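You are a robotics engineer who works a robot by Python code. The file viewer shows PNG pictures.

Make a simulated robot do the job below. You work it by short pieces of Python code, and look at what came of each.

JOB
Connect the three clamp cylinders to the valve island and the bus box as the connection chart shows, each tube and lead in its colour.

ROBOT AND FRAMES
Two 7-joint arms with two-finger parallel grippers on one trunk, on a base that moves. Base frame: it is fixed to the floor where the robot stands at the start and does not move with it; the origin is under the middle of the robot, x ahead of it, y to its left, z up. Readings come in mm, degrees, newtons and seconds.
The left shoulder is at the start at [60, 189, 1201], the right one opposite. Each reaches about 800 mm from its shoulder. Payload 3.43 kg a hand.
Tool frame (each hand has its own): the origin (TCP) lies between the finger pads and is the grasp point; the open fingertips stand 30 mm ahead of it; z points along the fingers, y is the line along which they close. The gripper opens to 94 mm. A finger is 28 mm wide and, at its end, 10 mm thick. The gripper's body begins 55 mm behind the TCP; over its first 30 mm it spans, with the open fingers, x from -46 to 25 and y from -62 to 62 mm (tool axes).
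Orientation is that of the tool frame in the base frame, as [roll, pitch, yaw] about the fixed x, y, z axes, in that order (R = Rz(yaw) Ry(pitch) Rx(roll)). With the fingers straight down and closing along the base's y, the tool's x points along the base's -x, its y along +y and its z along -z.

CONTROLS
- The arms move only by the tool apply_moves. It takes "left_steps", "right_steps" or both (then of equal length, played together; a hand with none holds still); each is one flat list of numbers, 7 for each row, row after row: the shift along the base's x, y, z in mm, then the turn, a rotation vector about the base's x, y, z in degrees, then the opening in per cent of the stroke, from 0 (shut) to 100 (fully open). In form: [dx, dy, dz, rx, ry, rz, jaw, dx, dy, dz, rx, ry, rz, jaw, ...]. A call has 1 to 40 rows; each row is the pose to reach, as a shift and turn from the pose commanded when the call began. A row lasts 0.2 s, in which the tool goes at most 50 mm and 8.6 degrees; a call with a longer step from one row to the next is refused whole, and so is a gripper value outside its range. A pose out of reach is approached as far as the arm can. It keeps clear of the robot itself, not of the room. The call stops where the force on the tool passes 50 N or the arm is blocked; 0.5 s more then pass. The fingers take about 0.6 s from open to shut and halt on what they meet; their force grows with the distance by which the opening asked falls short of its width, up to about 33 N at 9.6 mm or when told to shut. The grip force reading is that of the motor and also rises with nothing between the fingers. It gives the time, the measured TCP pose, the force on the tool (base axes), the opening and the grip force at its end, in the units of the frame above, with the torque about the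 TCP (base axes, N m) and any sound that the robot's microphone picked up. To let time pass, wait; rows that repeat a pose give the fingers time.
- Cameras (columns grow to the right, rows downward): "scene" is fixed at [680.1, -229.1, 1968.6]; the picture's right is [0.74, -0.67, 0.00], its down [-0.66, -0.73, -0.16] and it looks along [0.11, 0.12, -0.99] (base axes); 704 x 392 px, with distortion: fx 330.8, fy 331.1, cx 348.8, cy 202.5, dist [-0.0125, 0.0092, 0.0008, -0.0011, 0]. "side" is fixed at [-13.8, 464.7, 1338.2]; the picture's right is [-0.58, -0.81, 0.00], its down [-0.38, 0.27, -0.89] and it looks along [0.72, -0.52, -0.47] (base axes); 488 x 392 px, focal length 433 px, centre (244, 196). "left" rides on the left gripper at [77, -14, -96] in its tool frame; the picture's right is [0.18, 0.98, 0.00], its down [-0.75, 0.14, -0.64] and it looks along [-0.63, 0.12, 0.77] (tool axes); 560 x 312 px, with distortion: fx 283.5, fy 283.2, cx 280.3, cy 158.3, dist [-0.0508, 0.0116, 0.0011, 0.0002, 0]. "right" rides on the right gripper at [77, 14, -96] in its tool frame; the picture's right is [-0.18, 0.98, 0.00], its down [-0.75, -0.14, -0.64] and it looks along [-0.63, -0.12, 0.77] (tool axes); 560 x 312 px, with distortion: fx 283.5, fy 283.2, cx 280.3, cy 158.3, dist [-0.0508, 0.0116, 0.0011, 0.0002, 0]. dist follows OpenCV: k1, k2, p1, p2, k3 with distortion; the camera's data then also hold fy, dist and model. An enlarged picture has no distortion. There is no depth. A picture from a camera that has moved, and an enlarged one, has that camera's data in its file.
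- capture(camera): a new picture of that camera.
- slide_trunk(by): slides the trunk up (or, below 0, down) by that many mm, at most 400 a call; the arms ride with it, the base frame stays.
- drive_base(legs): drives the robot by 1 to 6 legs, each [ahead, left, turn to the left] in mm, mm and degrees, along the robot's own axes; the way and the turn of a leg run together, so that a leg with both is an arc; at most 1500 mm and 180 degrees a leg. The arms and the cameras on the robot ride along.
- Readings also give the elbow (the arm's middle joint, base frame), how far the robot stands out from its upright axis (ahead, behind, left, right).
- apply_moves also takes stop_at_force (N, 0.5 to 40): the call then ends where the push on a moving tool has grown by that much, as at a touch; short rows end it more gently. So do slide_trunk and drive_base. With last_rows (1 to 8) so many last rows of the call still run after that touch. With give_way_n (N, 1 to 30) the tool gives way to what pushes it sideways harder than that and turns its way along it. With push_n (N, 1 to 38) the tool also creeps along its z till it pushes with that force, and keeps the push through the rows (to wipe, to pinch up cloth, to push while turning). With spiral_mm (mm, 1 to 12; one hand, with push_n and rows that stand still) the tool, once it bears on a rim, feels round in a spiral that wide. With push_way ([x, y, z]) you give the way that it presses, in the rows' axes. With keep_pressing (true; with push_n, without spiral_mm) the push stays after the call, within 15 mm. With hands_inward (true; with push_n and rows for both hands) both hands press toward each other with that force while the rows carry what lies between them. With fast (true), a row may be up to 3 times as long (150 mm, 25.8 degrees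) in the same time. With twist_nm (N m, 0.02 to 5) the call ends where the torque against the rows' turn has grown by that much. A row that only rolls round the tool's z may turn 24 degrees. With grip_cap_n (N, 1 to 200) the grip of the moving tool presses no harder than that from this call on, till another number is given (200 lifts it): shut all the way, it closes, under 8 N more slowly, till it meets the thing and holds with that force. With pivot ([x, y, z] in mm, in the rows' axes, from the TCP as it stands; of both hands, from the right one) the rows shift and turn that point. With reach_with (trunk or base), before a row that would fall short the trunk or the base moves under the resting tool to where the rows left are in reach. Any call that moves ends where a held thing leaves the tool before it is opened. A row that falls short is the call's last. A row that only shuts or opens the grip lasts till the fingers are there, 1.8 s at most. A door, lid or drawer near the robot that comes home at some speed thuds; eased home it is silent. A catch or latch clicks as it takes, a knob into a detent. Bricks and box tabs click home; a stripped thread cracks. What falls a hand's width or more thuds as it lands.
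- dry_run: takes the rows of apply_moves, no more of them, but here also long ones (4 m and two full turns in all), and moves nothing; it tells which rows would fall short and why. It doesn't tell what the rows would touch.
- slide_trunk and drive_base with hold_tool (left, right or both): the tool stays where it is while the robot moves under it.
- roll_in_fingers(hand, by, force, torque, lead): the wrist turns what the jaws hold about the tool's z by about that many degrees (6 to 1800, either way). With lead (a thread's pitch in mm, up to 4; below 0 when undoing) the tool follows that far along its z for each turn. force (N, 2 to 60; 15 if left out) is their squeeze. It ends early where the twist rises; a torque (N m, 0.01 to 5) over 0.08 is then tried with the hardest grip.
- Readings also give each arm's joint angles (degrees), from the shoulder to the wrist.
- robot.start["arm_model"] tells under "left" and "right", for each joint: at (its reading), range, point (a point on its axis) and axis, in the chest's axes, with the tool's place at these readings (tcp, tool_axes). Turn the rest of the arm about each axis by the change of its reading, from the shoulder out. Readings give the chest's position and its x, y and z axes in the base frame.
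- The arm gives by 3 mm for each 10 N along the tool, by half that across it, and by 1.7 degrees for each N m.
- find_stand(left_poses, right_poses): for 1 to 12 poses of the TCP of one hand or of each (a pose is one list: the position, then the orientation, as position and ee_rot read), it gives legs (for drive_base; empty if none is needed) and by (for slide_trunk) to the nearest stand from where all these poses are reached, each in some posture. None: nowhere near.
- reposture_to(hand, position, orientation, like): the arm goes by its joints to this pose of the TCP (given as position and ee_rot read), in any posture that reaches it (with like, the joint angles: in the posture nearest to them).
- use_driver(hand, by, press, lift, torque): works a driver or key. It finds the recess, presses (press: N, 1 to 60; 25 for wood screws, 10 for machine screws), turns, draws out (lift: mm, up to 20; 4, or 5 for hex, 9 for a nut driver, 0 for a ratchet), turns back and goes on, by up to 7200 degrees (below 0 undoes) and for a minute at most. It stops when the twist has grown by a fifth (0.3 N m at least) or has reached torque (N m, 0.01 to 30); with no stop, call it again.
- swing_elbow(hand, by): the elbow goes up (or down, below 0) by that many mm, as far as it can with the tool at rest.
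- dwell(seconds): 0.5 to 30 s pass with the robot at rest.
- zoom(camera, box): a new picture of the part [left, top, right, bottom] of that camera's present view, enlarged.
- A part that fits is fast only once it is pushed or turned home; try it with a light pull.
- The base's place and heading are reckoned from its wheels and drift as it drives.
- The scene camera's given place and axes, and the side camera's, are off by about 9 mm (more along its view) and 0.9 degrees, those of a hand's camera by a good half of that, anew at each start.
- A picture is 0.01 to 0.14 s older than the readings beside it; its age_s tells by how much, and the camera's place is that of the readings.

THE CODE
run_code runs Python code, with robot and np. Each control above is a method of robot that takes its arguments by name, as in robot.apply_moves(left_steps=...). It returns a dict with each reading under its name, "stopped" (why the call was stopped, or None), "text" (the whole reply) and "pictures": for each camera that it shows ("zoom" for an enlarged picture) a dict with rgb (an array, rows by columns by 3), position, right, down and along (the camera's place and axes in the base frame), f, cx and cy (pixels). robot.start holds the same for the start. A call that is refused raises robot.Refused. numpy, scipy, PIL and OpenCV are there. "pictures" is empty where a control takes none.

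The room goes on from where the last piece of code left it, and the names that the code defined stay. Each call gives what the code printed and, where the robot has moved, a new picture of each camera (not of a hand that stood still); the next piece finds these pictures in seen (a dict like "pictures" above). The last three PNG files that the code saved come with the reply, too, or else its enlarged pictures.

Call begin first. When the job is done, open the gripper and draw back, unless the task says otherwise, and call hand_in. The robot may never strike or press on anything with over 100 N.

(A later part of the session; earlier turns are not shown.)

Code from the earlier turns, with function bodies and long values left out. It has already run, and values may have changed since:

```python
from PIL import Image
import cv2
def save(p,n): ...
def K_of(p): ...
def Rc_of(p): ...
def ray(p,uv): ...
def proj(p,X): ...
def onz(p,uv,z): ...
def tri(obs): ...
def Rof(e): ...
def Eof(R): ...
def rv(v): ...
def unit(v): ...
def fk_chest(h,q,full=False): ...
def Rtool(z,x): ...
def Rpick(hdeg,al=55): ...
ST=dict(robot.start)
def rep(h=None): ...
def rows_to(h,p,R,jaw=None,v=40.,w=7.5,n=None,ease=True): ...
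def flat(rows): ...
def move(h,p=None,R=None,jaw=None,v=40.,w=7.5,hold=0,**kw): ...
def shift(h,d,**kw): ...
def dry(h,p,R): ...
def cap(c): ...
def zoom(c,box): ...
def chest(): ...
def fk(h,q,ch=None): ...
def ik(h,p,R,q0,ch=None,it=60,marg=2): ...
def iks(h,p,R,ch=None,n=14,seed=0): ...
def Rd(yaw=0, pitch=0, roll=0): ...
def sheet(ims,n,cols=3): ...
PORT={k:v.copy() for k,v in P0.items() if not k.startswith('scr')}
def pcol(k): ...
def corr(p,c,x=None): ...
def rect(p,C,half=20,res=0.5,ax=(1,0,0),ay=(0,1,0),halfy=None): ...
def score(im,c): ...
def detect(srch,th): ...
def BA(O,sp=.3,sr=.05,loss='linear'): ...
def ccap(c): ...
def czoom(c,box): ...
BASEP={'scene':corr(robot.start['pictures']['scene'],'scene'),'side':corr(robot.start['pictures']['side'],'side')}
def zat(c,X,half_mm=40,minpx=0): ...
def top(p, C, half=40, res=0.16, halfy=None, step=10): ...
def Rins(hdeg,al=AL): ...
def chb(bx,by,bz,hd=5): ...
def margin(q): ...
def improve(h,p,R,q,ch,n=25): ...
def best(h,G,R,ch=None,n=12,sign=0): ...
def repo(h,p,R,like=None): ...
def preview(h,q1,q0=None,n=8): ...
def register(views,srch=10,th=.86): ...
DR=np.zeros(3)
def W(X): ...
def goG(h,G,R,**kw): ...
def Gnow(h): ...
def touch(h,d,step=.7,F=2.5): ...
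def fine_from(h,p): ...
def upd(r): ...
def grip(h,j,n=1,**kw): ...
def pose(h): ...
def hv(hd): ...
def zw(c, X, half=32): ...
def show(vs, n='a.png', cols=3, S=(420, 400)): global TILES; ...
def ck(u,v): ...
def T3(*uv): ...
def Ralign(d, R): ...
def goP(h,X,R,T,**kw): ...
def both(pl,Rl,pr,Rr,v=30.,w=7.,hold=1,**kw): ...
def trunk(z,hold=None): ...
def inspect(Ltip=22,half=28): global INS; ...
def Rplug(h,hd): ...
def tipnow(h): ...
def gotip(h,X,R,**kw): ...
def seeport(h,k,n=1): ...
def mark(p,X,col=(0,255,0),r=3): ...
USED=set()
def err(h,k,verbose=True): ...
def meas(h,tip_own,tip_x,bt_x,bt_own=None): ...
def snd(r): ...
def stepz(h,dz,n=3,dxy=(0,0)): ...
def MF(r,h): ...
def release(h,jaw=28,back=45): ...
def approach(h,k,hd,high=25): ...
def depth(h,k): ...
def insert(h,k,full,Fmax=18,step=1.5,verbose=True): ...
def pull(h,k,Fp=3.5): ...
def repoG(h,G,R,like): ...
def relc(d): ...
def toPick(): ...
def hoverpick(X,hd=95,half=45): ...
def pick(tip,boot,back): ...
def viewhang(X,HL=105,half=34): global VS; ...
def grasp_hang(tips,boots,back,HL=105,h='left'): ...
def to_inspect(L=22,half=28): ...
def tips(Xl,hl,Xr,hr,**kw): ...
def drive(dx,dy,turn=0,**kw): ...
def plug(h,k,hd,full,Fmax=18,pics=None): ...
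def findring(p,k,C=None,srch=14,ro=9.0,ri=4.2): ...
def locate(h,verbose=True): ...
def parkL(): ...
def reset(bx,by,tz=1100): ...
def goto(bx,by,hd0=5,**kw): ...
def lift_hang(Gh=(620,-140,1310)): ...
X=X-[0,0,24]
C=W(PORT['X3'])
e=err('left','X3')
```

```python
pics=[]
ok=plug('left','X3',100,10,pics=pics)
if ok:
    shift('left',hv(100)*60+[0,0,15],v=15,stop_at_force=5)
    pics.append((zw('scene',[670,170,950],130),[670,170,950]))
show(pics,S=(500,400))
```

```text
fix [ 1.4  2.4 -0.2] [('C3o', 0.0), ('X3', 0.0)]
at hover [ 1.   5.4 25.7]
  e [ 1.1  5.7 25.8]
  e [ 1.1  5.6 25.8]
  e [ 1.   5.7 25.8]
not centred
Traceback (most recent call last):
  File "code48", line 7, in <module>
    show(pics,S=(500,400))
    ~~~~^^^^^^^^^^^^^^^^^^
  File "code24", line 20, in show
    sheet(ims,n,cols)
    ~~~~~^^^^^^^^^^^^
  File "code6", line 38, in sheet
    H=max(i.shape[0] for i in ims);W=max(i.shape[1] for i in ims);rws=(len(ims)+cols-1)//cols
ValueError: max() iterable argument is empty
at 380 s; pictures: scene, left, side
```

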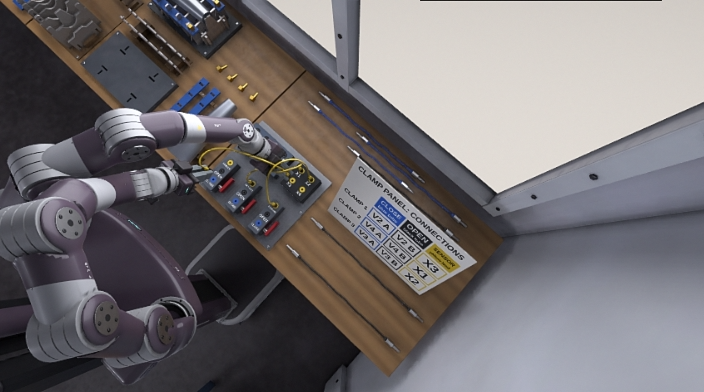

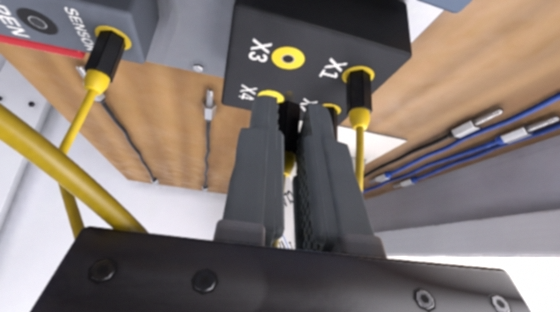

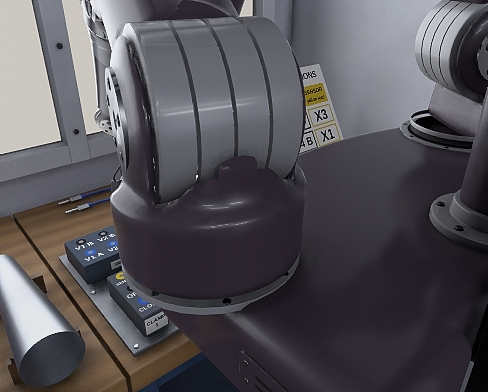

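```python
print(ST['text'])
p,R=pose('left');print(dry('left',p+[0,-5,-35],R))
```

```text
time: 379.5
left_position: [703.9, 123.0, 942.7]
left_ee_rot: [179.6, 30.4, 99.8]
left_contact_force: [-0.1, 0.9, -0.3]
left_moment: [0.0, 0.02, -0.02]
left_gripper_width: 12.7
left_grip_force: 33.3
left_joint angles: [-17.9, 58.5, 23.8, 64.2, -123.4, -34.0, 64.4]
left_elbow: [509.0, 262.8, 1326.1]
left hand out of reach, approached as far as the arm can: row 1 (row 1: the arm would meet the other arm; short by 4.0 mm and 0.0 degrees)
right_position: [521.0, 249.7, 1035.9]
right_ee_rot: [-179.9, 30.3, -175.2]
right_contact_force: [-0.3, 0.0, 0.5]
right_moment: [-0.01, -0.02, -0.01]
right_gripper_width: 13.6
right_grip_force: 33.0
right_joint angles: [-55.3, 18.3, 41.9, 99.7, 94.0, -24.7, -42.8]
right_elbow: [354.3, 131.0, 1456.9]
left joints allow a turn about the tool's z of: [60.0, 0.0]
trunk travel left (down, up): [-828.0, 162.0]
robot x, y, heading: [176.6, 135.9, 4.9]
stands out: [571.0, 248.0, 272.0, 280.0]
chest position: [177.8, 136.1, 1256.2]
chest axes: [[0.996, 0.0894, -0.0017], [-0.0894, 0.996, -0.0003], [0.0016, 0.0005, 1.0]]
left hand would fall short: row 1 (row 1: the arm would meet the other arm; short by 35.0 mm and 0.0 degrees; the last pose is in reach with the trunk moved by -50.0 mm; with reach_with the robot looks for a place from which the rows are in reach)
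at 380 s; pictures: scene, side
```

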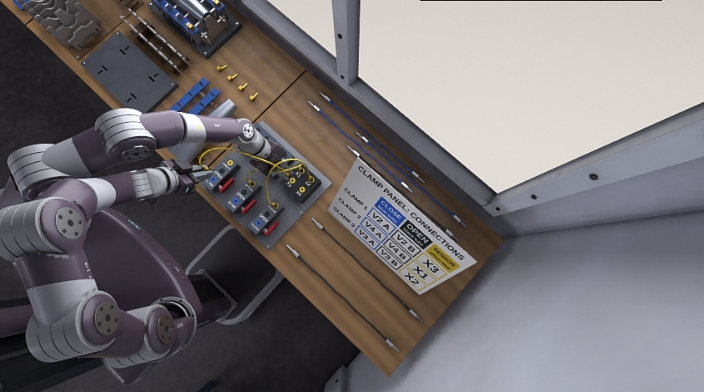

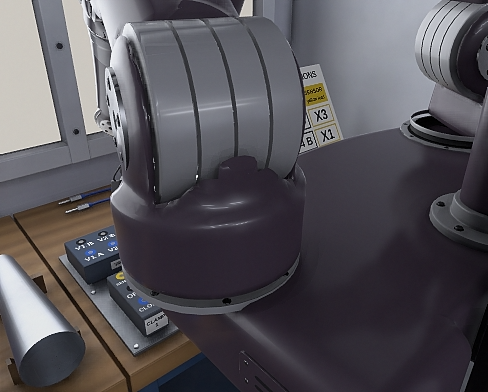

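```python
_upd=upd
class Short(Exception): pass
def upd(r):
    _upd(r)
    s=[l for l in r['text'].split('\n') if 'out of reach' in l]
    if s: raise Short(' '.join(s)[:400])
    return r
gotip('right',[535,160,1000],Rplug('right',185),v=15)
DR[:2]+=[-1,-1]
pics=[]
ok=plug('left','X3',100,10,pics=pics)
if ok:
    shift('left',hv(100)*60+[0,0,15],v=15,stop_at_force=5)
pics.append((zw('scene',[670,170,950],130),[670,170,950]))
show(pics,S=(500,400))
```

```text
fix [-1.3  0.5 -0.9] [('C3o', 0.0), ('X3', 0.0)]
at hover [ 0.1  1.4 24. ]
  e [ 1.1 -0.1  4.5]
  e [-0.3 -0.6  4.5]
  e [-0.4  0.7  5. ]
-2.5:[0 0 0] -1.3:[0 0 0] 0.4:[0 0 0] 1.3:[ 0  0 -1] 2.7:[1 0 1] 3.4:[1 0 3] 4.7:[0 1 5] 5.3:[0 1 6] 6.3:[-1  0  9] 6.2:[-1  0 10] 8.0:[-1  0 10] 9.1:[-1  0  9]*['heard: snap'] 10.5:[-2 -1  9] 10.5:[-2  0 13] 11.6:[-2  0 16]
X3 snap True depth 11.6 F [-1.7  0.3 15.7]
pull [ 2.6  0.3 -5.4] depth 11.6 -> 10.9 []
at 405 s; pictures: scene, right, left, side, a.png
```

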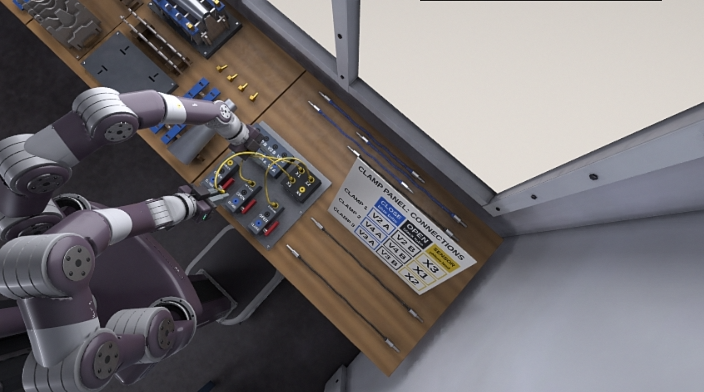

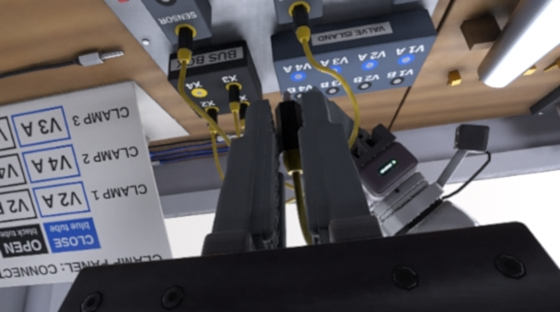

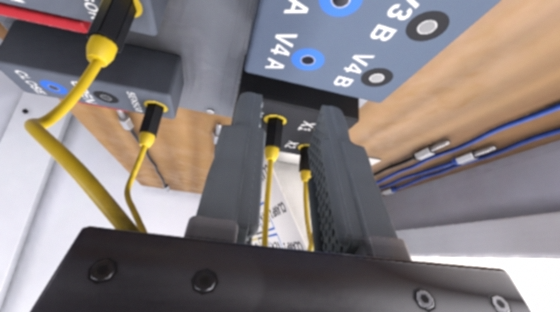

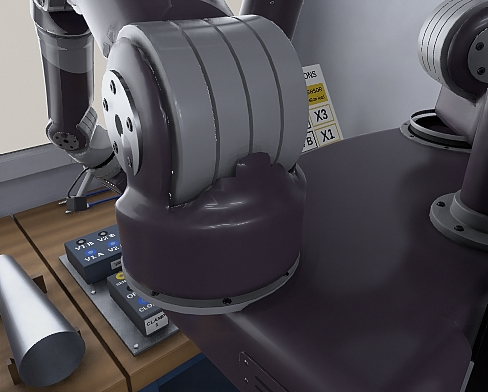

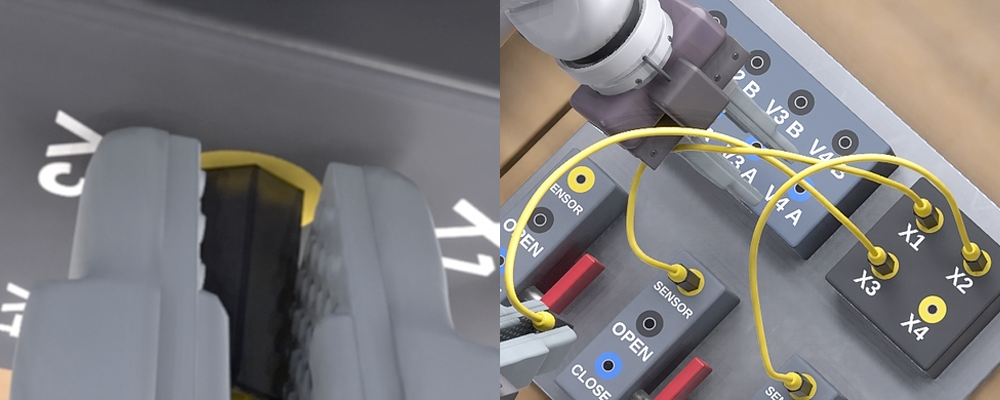

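```python
shift('left',hv(100)*150+[0,0,25],v=15,stop_at_force=5);shift('left',[-30,100,100],v=30)
R=Rplug('right',185);C=W(PORT['C1s'])
gotip('right',C+[-50,0,80],R,v=15,stop_at_force=6);rep('right')
pics=[]
ok=plug('right','C1s',185,10,pics=pics)
if ok: shift('right',hv(185)*50+[0,0,70],v=25)
pics.append((zw('scene',[670,170,950],150),[670,170,950]))
show(pics,S=(500,400))
```

```text
right p [522.4 288.1 995.5] e [ 179.9   29.9 -175.1] F [-0.4  0.3  0.2] w 13.6 gf 32.5 q [-57.7  29.4  39.2  91.3  96.4 -25.1 -43. ] 
  fix [ 0.6  1.  -0.2] [('C1s', 0.0), ('C2o', 0.0)]
at hover [-1.8  0.3 24.2]
  e [-0.3  0.1  4.6]
-3.2:[0 0 0] -2.2:[0 0 0] 1.1:[-1  0  0] 1.3:[0 0 0] 2.4:[ 0 -1  3] 2.0:[ 1 -1  3] 4.4:[ 0 -2  5] 4.6:[ 0 -2  6] 4.5:[-1 -2  8] 4.9:[-1 -4 11] 6.9:[ 0 -2  8] 8.8:[0 0 9]*['heard: snap'] 9.5:[ 0 -1 12] 9.5:[-1 -2 15]
C1s snap True depth 9.5 F [-1.3 -1.5 14.8]
pull [-0.6  3.7 -5.4] depth 9.6 -> 10.3 []
at 441 s; pictures: scene, right, left, side, a.png
```

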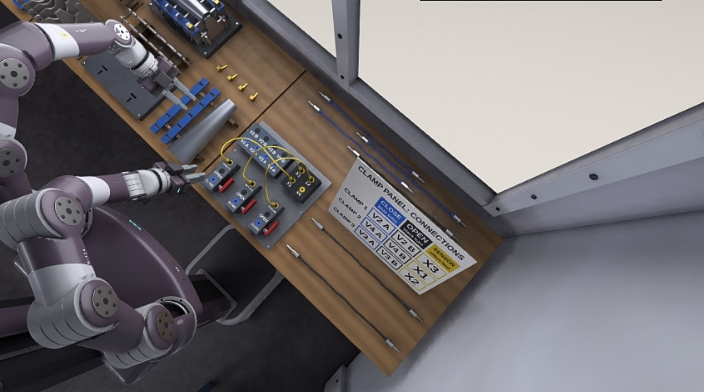

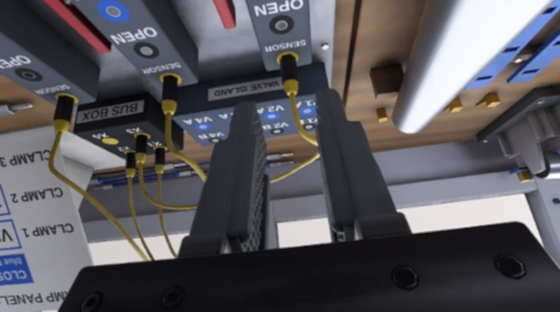

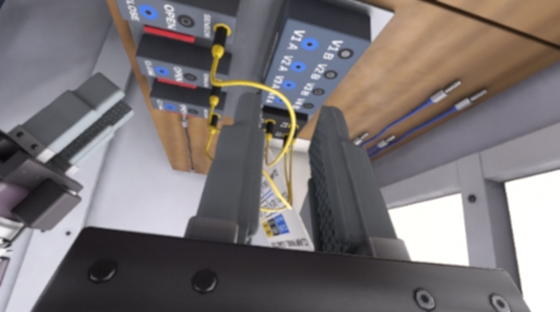

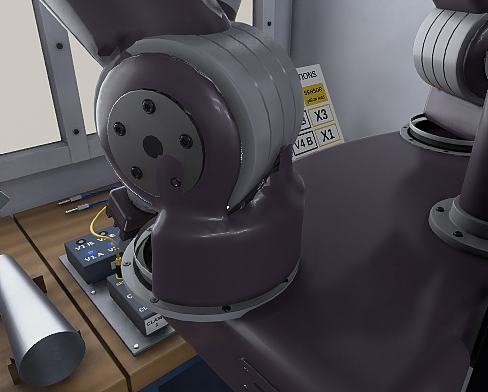

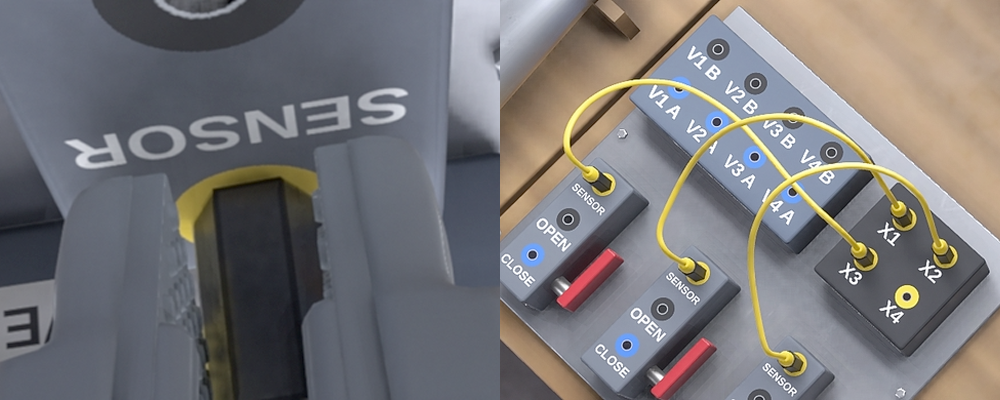

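```python
def reset(bx,by,tz=1100):
    trunk(1400)
    for h in('left','right'):
        if Gnow(h)[2]<1150: shift(h,[0,0,1160-Gnow(h)[2]],v=35)
    parkL();goto(bx,by)
    goG('right',relc([345,-40,-130]),Rins(180),v=35)
    toPick();trunk(tz)
reset(170,-45,1050)
hoverpick([548,-78],half=50)
```

```text
base [169.5, -48.4, 5.2] None
right p [ 549.7 -104.   900.1] e [179.7 -60.1  95.1] F [ 0.6  0.2 -0.7] w 28.8 gf 0.0 q [  14.5   19.6   39.2  103.7 -112.8  -65.7 -161.5]
at 461 s; pictures: scene, right, left, side, a.png
```

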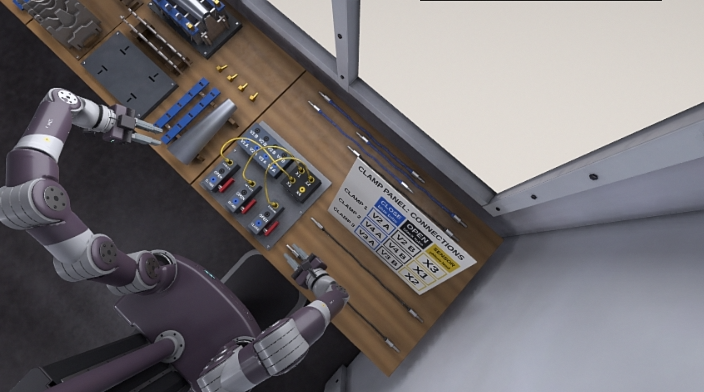

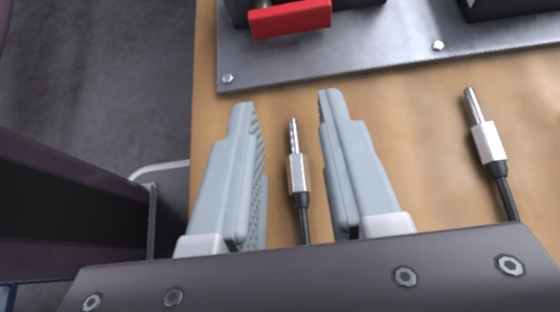

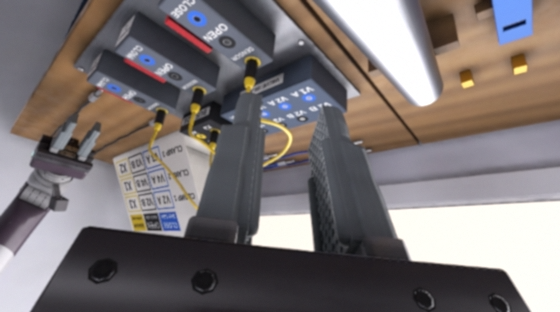

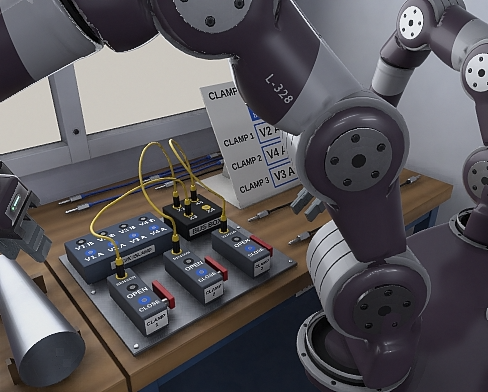

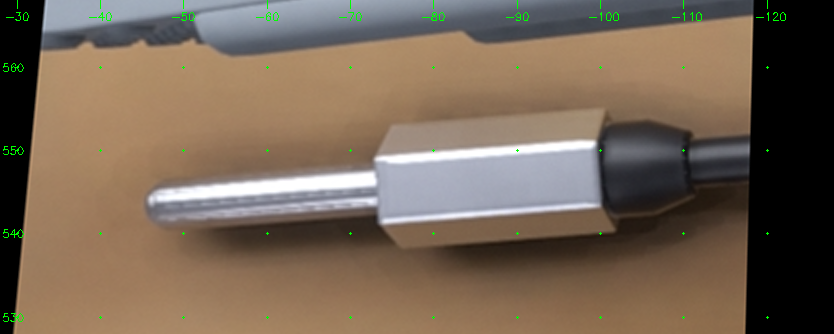

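```python
if pick((543.6,-45.5),(548.7,-111.3),46.5):
    lift_hang((620,-140,1320));upd(robot.dwell(seconds=8))
    X=np.array([680,-105,1020.]);show([(zw('side',X,90),X),(zw('scene',X,90),X)],S=(460,400))
```

```text
touch True [547.2 -91.9 826. ] [546.2 -93.  825.6]
right p [ 547.9 -111.5  846.7] e [-179.9  -60.2   94.5] F [0.6 0.1 2.2] w 13.7 gf 32.7 q [  16.2   27.6   43.2   98.3 -111.   -63.6 -168.4] 
width 13.7
base [186.4, -38.2, 4.9] None
right p [ 601.  -132.7 1339.6] e [-180.    29.9  160. ] F [ 0.5  0.3 -0.8] w 13.7 gf 33.2 q [-22.9  -1.2  16.6 125.4 128.  -28.  -87.7]
at 494 s; pictures: scene, right, left, side, a.png
```

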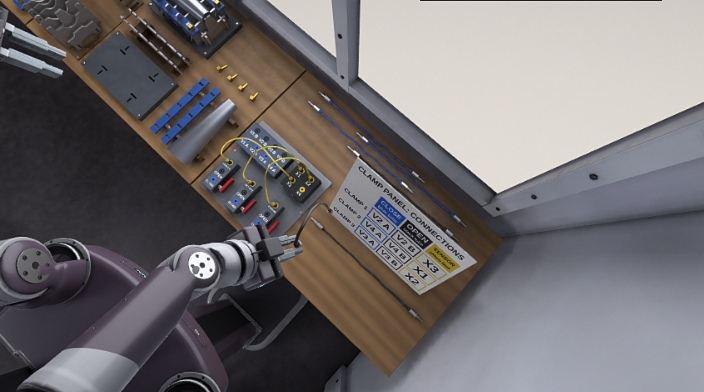

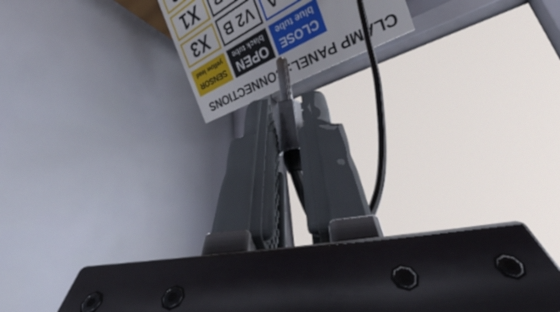

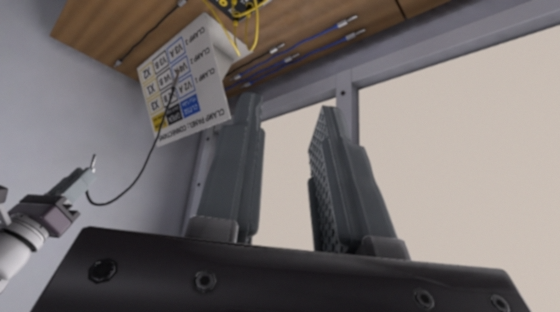

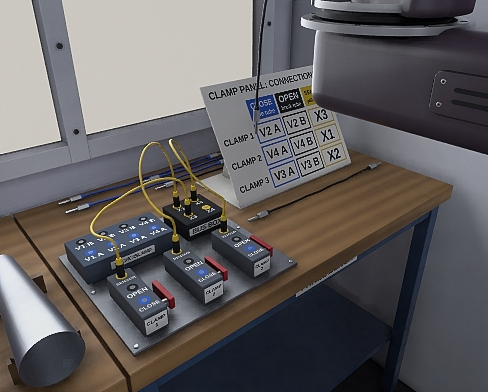

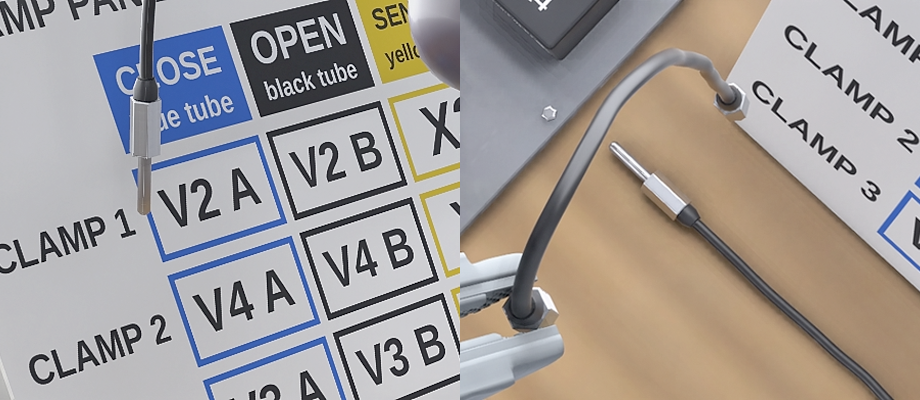

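```python
X,e=T3((146,80),(728,97));X=X-[0,0,30];print(X,e)
g0=Gnow('right');drive(-10,-60);X=X+Gnow('right')-g0;upd(robot.dwell(seconds=8))
viewhang(X,half=42)
```

```text
[ 722.4  -89.  1037.7] [0.2, 0.2]
base [182.9, -104.5, 5.1] None
left p [ 699.2  -79.8 1065.3] e [-179.7   30.1  105.2] F [-0.2  0.5  0.4] w 46.7 gf 0.0 q [ -14.1   57.8   27.    67.8 -115.5  -30.7   56.4]
at 511 s; pictures: scene, right, left, side, a.png
```

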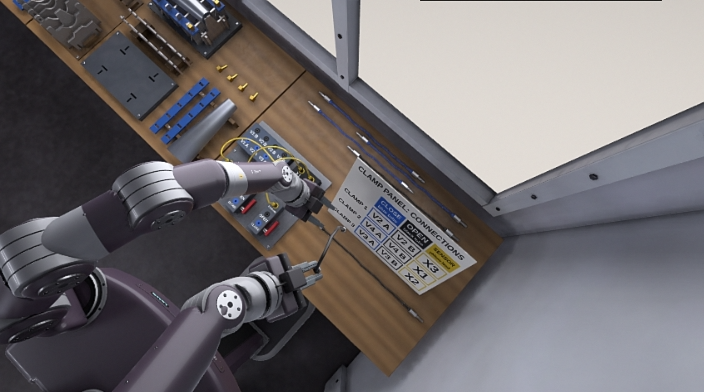

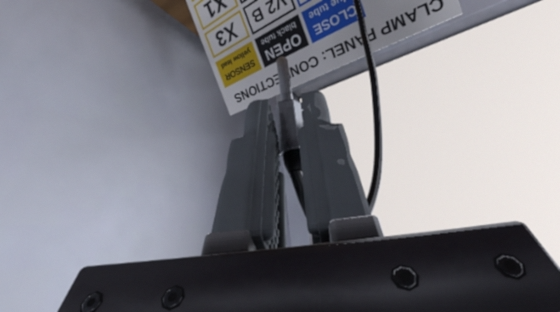

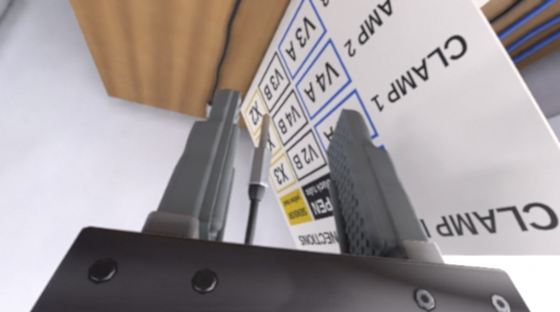

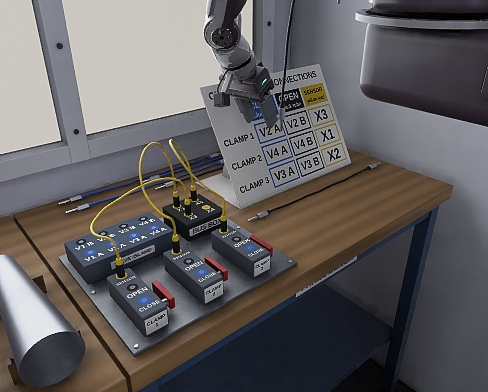

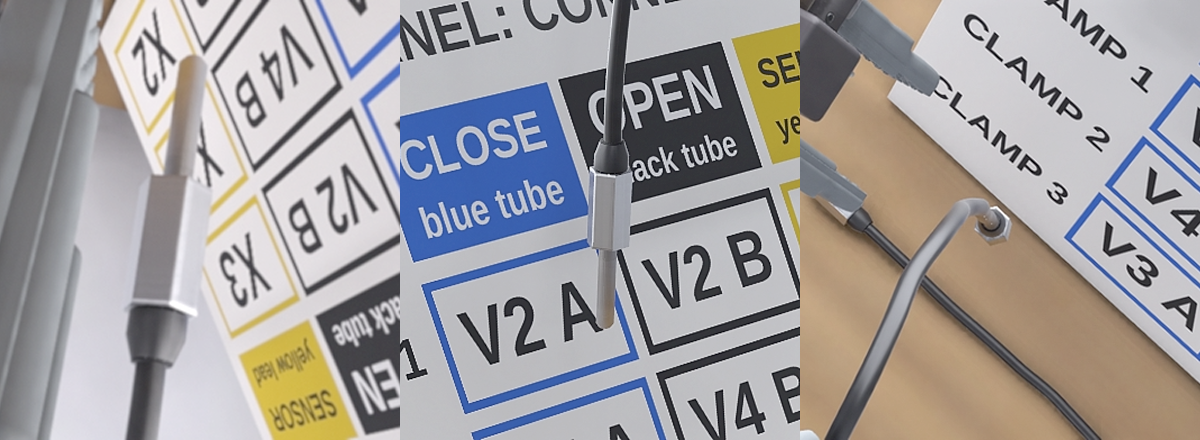

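```python
def to_inspect(L=22,half=28):
    c=chest()[0];gl=np.array([c[0]+478,c[1]+5,1150.]);gr=np.array([c[0]+388,c[1]-105,1150.])
    goG('left',gl,Rins(100),v=20);goG('right',gr,Rins(180),v=25,hold=2);rep();inspect(L,half)
if grasp_hang([(193,56),(605,328)],[(151,361),(612,141),(991,222)],40.5): to_inspect(46,42)
```

```text
[ 711.9 -152.4 1001.7] [1.4, 1.4] [ 712.3 -152.6 1065.8] [0.9, 0.7, 0.5] len 64.1 d [  -0.5    0.3 -100. ]
miss [ 0.8  0.2 -0.8]
left p [ 709.2 -138.6 1067.1] e [-179.3   29.9  105.4] F [ 0.1  0.1 -0.6] w 12.0 gf 33.3 q [ -20.8   62.7   20.9   64.9 -119.2  -29.7   67.3] 
left p [ 660.8  -78.3 1169.5] e [179.7  30.   99.7] F [ 0.  -0.2 -0.9] w 12.0 gf 32.9 q [ -14.3   38.5   20.9   90.2 -121.9  -33.7   58.6] 
right p [ 554.3 -210.4 1169.8] e [-179.8   29.8  179.7] F [ 0.4 -0.5 -0.6] w 13.6 gf 33.2 q [-17.3 -16.   71.3 110.6  39.8 -17.7 -18.5]
at 519 s; pictures: scene, right, left, side, a.png
```

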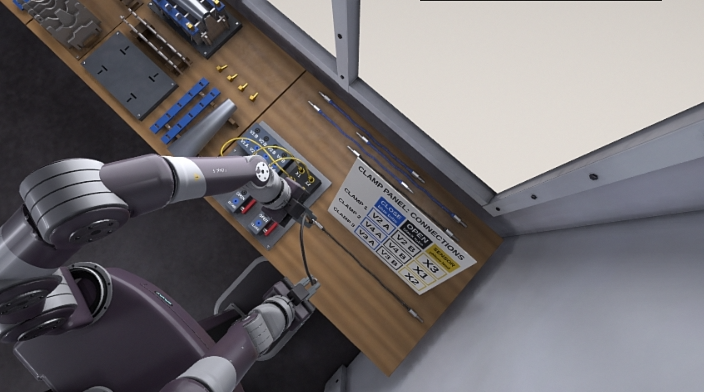

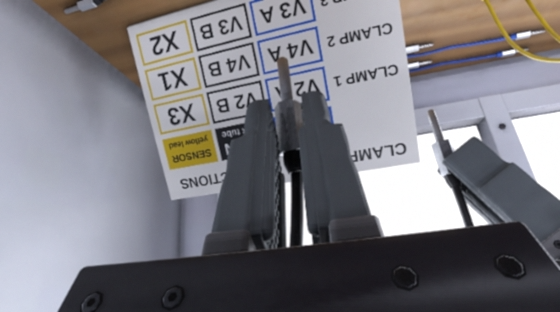

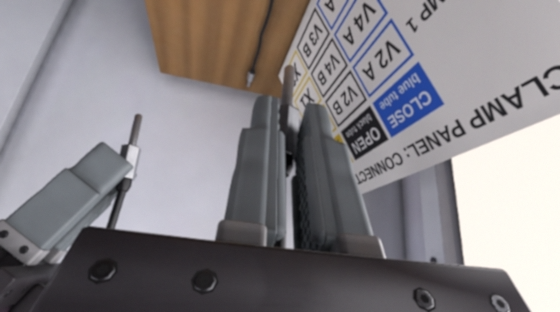

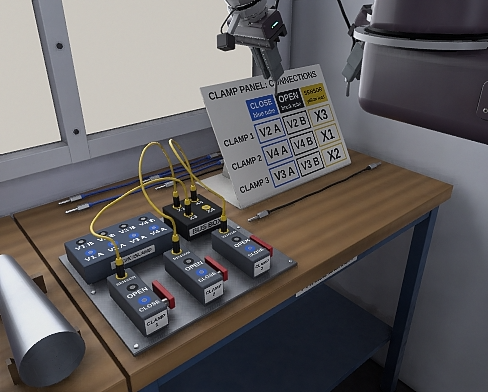

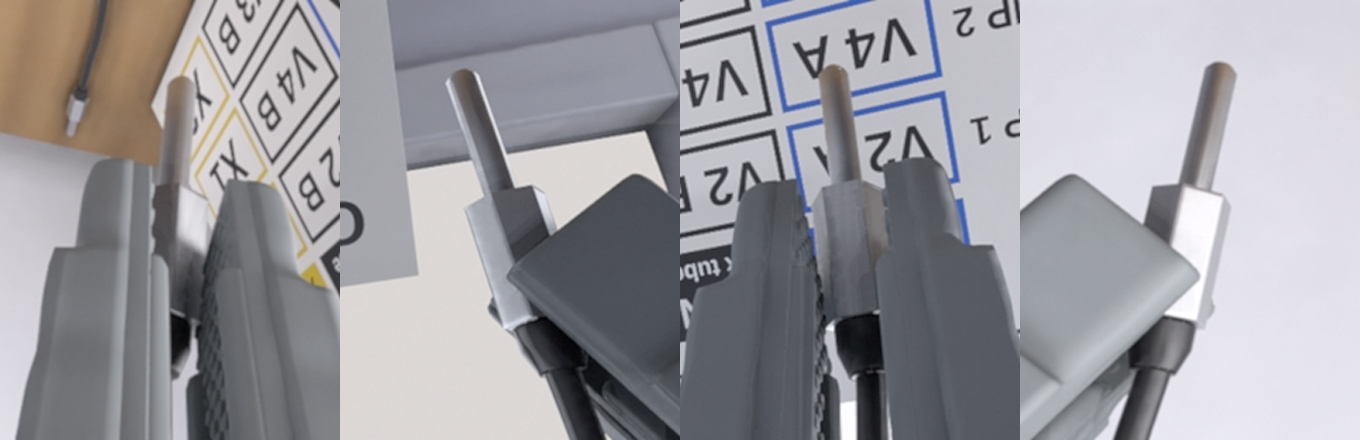

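```python
meas('left',(181,77),(459,70),(559,371));meas('right',(833,66),(1221,63),(1155,372))
goto(180,90)
tips([728,370,1110],100,[540,220,1110],185)
trunk(1270,'both')
tips([728,350,900],100,[520,200,980],185);rep()
C=W(PORT['V4B'])
tips(C+[-8,50,25],100,[515,165,960],185,v=12,stop_at_force=6);rep()
e=approach('left','V4B',100,high=22)
show([(zw('left',C,22),C),(zw('right',C,22),C),(zw('scene',C,90),C)],S=(400,400))
```

```text
left tip [14.7 -1.  69.4] gap 0.0 tip on y=0 [15.2  0.  69.7] boot on y=0 [-17.5   0.   11.9] len 66.4 angle from z 29.5
right tip [17.4 -0.1 67.9] gap 0.3 tip on y=0 [17.7  0.  68. ] boot on y=0 [-18.8   0.   13.1] len 65.9 angle from z 33.6
base [176.6, 92.9, 5.4] None
left p [725.  371.5 969.3] e [-179.6   29.3  100.3] F [-0.7 -0.1 -0.9] w 12.0 gf 32.9 q [  15.5   66.8   20.    49.4 -144.4  -55.5   56. ] 
right p [ 498.   198.9 1045.8] e [ 179.9   33.5 -174.9] F [ 0.4 -0.3  0.1] w 13.6 gf 33.2 q [-60.3  13.9  53.5  97.   84.8 -28.8 -28.7] 
left p [732.1 257.5 961.1] e [-180.    29.4  100.1] F [0.4 0.3 0.3] w 12.0 gf 33.1 q [   2.9   62.6   24.1   55.1 -137.   -45.9   59.4] 
right p [ 490.7  162.2 1025.6] e [-179.6   33.9 -174.7] F [-0.5 -0.2 -0.6] w 13.6 gf 32.7 q [-58.7   8.9  63.3  97.3  74.5 -29.8 -18.8] 
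  fix [1.8 2.3 0.7] [('C3o', 0.0), ('V4A', 0.2), ('V4B', 0.1)]
at hover [ 2.5  1.1 22.1]
  e [-1.   1.7  4.6]
  e [-0.3 -0.9  3.7]
  e [1.  0.2 4. ]
at 541 s; pictures: scene, right, left, side, a.png
```

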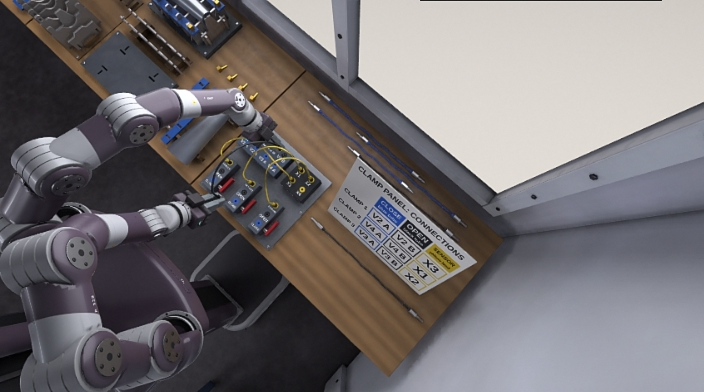

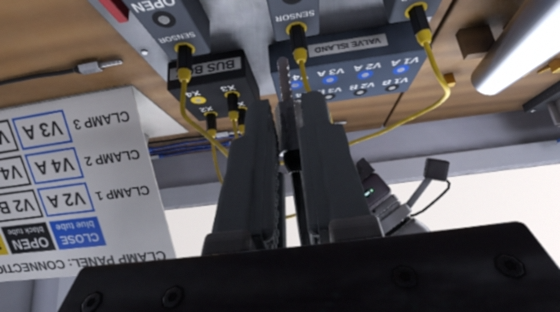

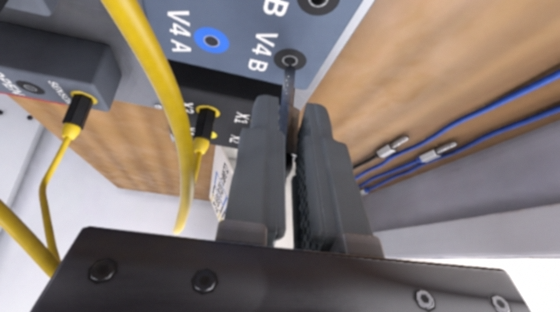

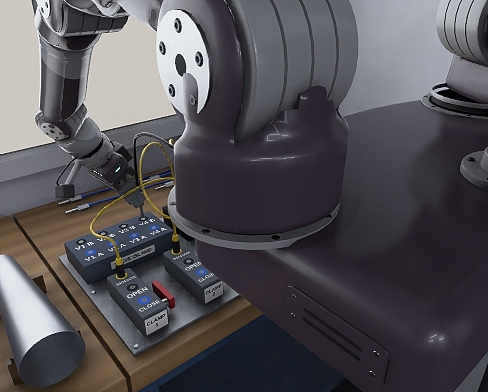

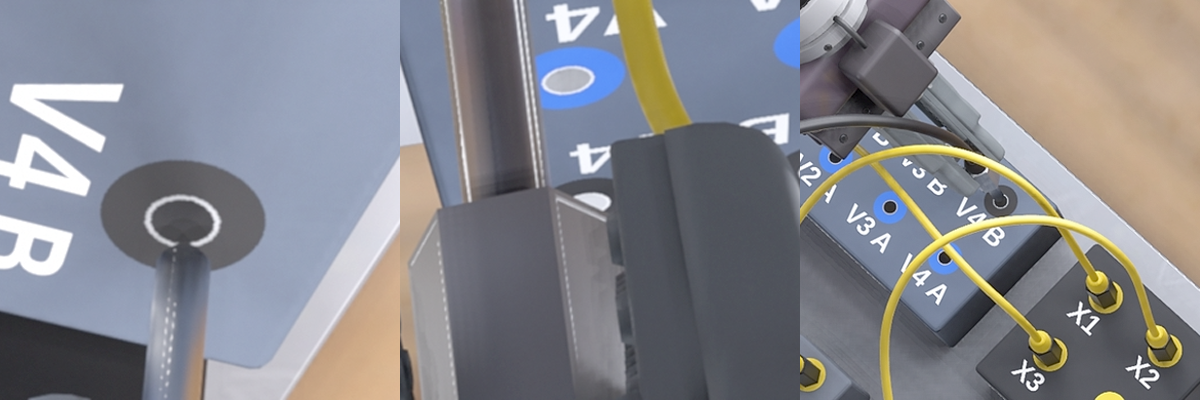

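```python
ok=insert('left','V4B',30,Fmax=22)
show([(zw('left',C,22),C),(zw('side',C,22),C)],S=(400,400))
```

```text
-2.5:[ 0  0 -1] -1.2:[0 0 0] 0.7:[ 0  0 -1] 2.7:[0 0 0] 2.6:[ 0 -1  1] 5.4:[-1 -1  0] 6.7:[ 0 -2  0] 9.3:[-1 -3  0] 12.0:[ 0 -1  2] 13.3:[-1  0  4] 15.4:[-2 -1  3] 18.8:[-1 -1  4] 19.0:[-1 -2  8] 20.2:[-2 -1 11] 23.3:[-1 -2 11] 24.9:[-2 -1  9] 25.5:[-1 -2 10] 27.3:[-2 -1 10] 29.9:[-2 -1 10]*['heard: snap'] 30.7:[-2 -1 10] 30.7:[-1 -2 12] 31.0:[-2 -2 15] 31.1:[-2  0 18]
V4B snap True depth 31.1 F [-1.7 -0.5 18. ]
at 558 s; pictures: scene, left, side, a.png
```

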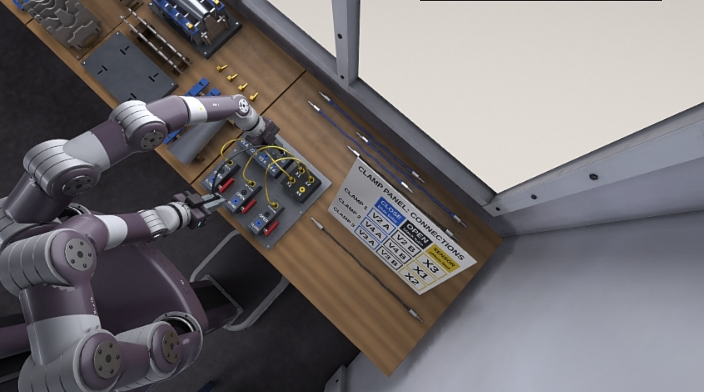

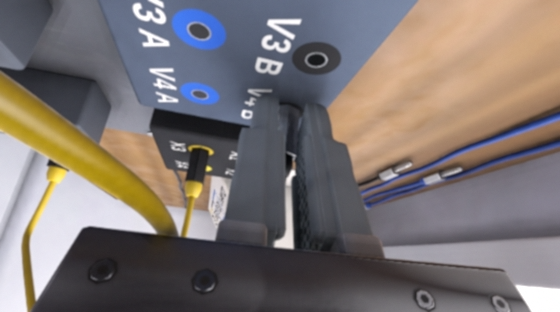

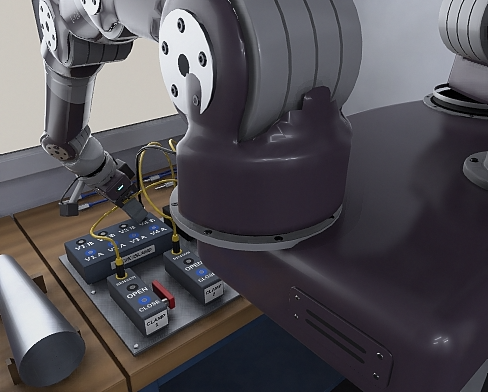

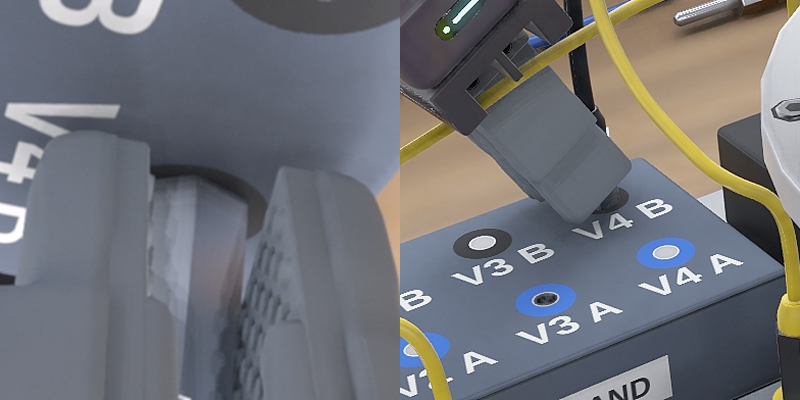

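```python
pics=[]
if pull('left','V4B'):
    release('left');USED.add('V4B')
    shift('left',hv(100)*150+[0,0,30],v=12,stop_at_force=5);shift('left',[-20,60,100],v=30)
    DR[:2]+=[-1,-1.5]
    R=Rplug('right',185);C=W(PORT['C2o'])
    gotip('right',C+[-30,0,35],R,v=15,stop_at_force=6);rep('right')
    ok=plug('right','C2o',185,30,Fmax=22,pics=pics)
    if ok: shift('right',hv(185)*50+[0,0,70],v=25)
pics.append((zw('scene',[670,170,950],170),[670,170,950]))
show(pics,S=(500,400))
```

```text
pull [ 2.5  0.4 -5.9] depth 31.1 -> 31.8 []
right p [506.4 177.9 970.6] e [ 179.8   33.9 -175.1] F [ 0.  -0.3  0. ] w 13.6 gf 33.5 q [-56.9  20.8  67.3  83.5  68.3 -30.  -13.6] 
  fix [-0.1  0.1  0. ] [('C2o', 0.0), ('C3o', 0.0)]
at hover [-1.   1.3 24.4]
  e [ 2.  -0.1  5.2]
  e [0.7 0.1 5.1]
  e [-0.6 -0.2  5.3]
-3.4:[0 0 0] -1.5:[0 0 0] -0.5:[-1  0 -1] 1.9:[0 0 0] 3.4:[-1 -1  0] 5.0:[-1  0  0] 7.6:[ 0 -1  0] 9.4:[-1 -1  0] 12.0:[-1 -1  3] 14.3:[-1 -1  3] 16.5:[-1 -2  3] 18.1:[-1 -2  3] 18.9:[-1 -2  7] 20.7:[ 0 -3 11] 23.3:[-1 -1  9] 23.8:[ 0 -1  9] 27.6:[-1 -1  9] 28.6:[ 1 -2  9] 30.0:[ 1 -1  9]*['heard: snap'] 30.5:[ 0 -2 10] 31.3:[ 1 -2 15] 31.4:[-1 -2 17] 31.3:[-1 -2 19]
C2o snap True depth 31.3 F [-1.1 -1.9 19.2]
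pull [ 1.1  3.3 -4.2] depth 31.3 -> 31.2 []
Traceback (most recent call last):
  File "code58", line 10, in <module>
    if ok: shift('right',hv(185)*50+[0,0,70],v=25)
           ~~~~~^^^^^^^^^^^^^^^^^^^^^^^^^^^^^^^^^^
  File "code5", line 31, in shift
    def shift(h,d,**kw): return move(h,pose(h)[0]+np.array(d,float),None,**kw)
                                ~~~~^^^^^^^^^^^^^^^^^^^^^^^^^^^^^^^^^^^^^^^^^^
  File "code5", line 27, in move
    r=upd(robot.apply_moves(**{h+'_steps':flat(rows)},**kw))
  File "code50", line 7, in upd
    if s: raise Short(' '.join(s)[:400])
          ^^^^^^^^^^^^^^^^^^^^^^^^^^^^^^
Short: right hand out of reach, approached as far as the arm can: row 3 (row 3: the arm would meet the robot's body; short by 25.0 mm and 0.0 degrees)
at 604 s; pictures: scene, right, left, side, 996_zoom.png
```

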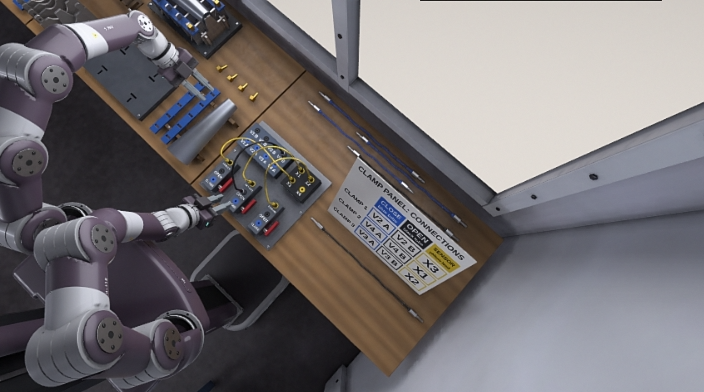

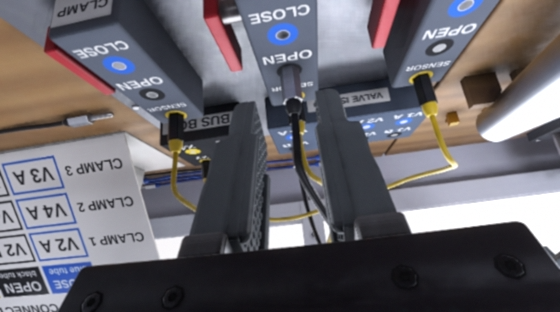

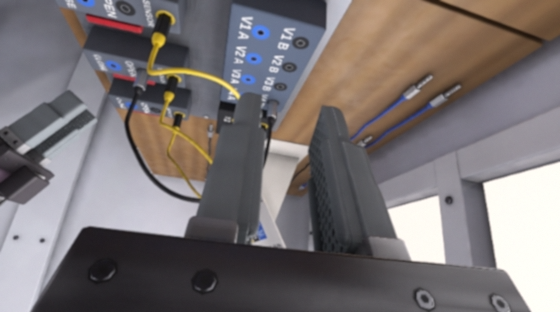

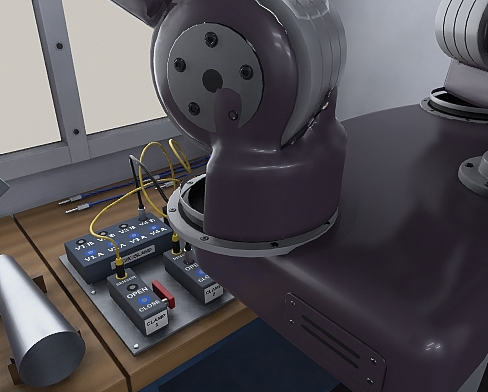

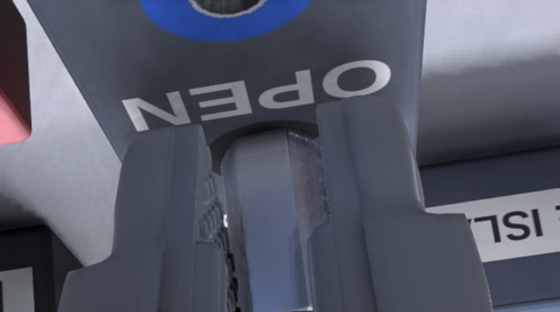

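```python
trunk(1400);rep()
r0=corr(robot.start['pictures']['right'],'right')
print('shelf corner',tri([(BASEP['side'],(382,353)),(r0,(196,50))]))
for z in (150,200,250,300): print(z,onz(r0,(300,37),z),onz(r0,(450,8),z),onz(BASEP['side'],(350,378),z))
a=zw('scene',[980,180,826],170)
b=top(a,[980,180,826],190,res=.32,halfy=110,step=20);Image.fromarray(b).save('a.png')
```

```text
left p [ 686.8  442.1 1181.3] e [179.6  29.6  99.7] F [-0.2  0.   0.6] w 26.7 gf 0.1 q [  24.5   52.4   18.    61.7 -148.3  -62.3   51.7] 
right p [ 485.4  172.3 1082.2] e [ 179.9   33.5 -175.1] F [ 0.3 -0.1  0.7] w 26.5 gf 0.0 q [-60.1  18.9  70.   84.7  69.  -30.9 -10.5] 
shelf corner (array([ 586.4, -562.9,  130.6]), [12.8, 12.8])
150 [ 590.6 -188.1  150. ] [577.9 317.6 150. ] [ 582.1 -374.9  150. ]
200 [ 575.4 -189.1  200. ] [563.3 291.8 200. ] [ 557.2 -339.7  200. ]
250 [ 560.2 -190.1  250. ] [548.7 266.1 250. ] [ 532.3 -304.4  250. ]
300 [ 544.9 -191.1  300. ] [534.1 240.3 300. ] [ 507.4 -269.1  300. ]
at 606 s; pictures: scene, right, left, side, a.png
```

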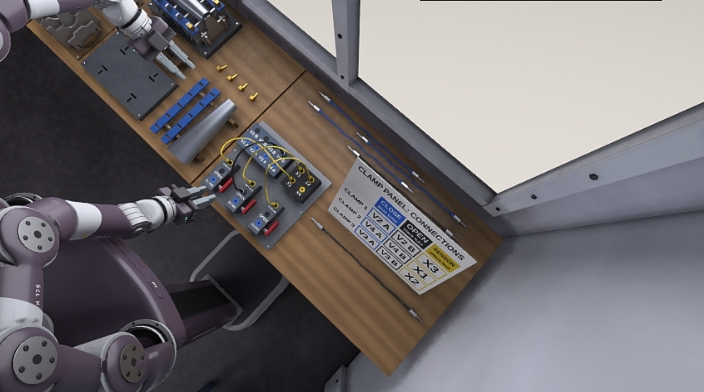

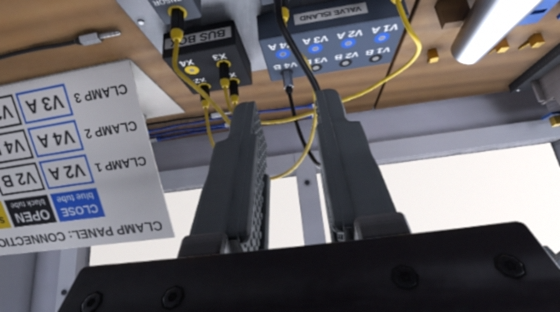

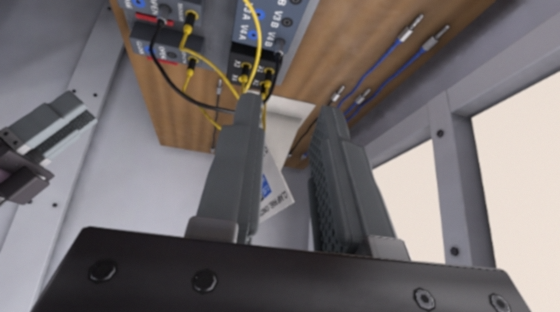

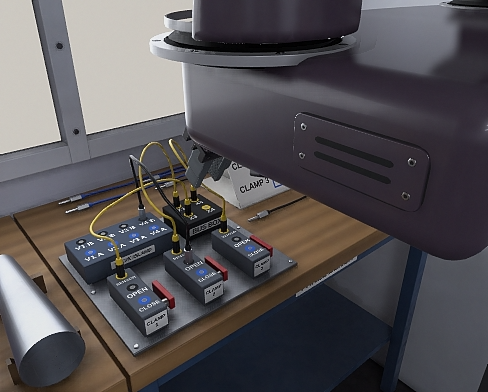

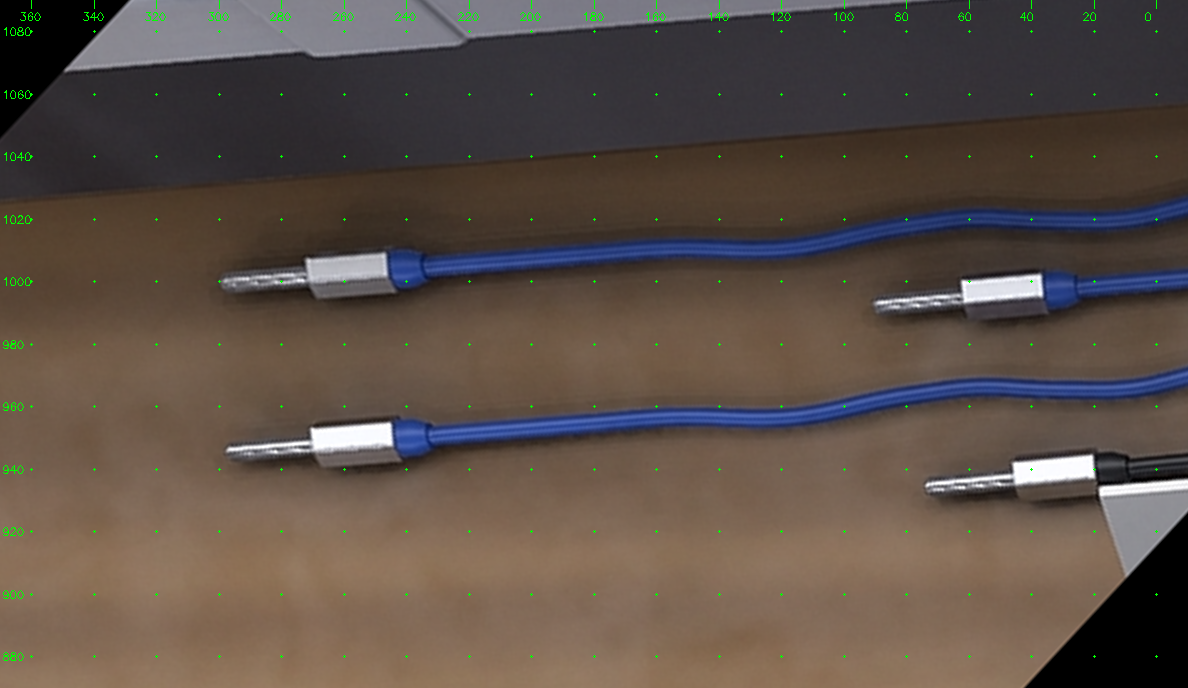

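```python
shift('left',[-40,0,60],v=30)
goto(20,150)
goG('right',relc([370,60,-330]),Rins(185,80),v=30);rep('right')
u1=ccap('right')
goto(20,330);u2=ccap('right')
g=lambda p:(255*(p['rgb']/255.)**.5).astype(np.uint8)
sheet([cv2.resize(g(u1),None,fx=1.4,fy=1.4),cv2.resize(g(u2),None,fx=1.4,fy=1.4)],'a.png',2)
bz=zw('scene',[100,330,200],330);Image.fromarray((255*(top(bz,[100,330,200],330,res=1.,halfy=300,step=50)/255.)**.6).astype(np.uint8)).save('b.png')
```

```text
base [20.3, 152.3, 5.0] None
right p [ 372.5  243.6 1094.3] e [-179.8    9.9 -175.3] F [-0.2 -0.6  0.6] w 26.5 gf 0.0 q [-43.7  53.5   1.8 114.3 113.6  -7.6 -70.5] 
base [17.1, 334.3, 4.5] None
at 614 s; pictures: scene, right, left, side, a.png, b.png
```

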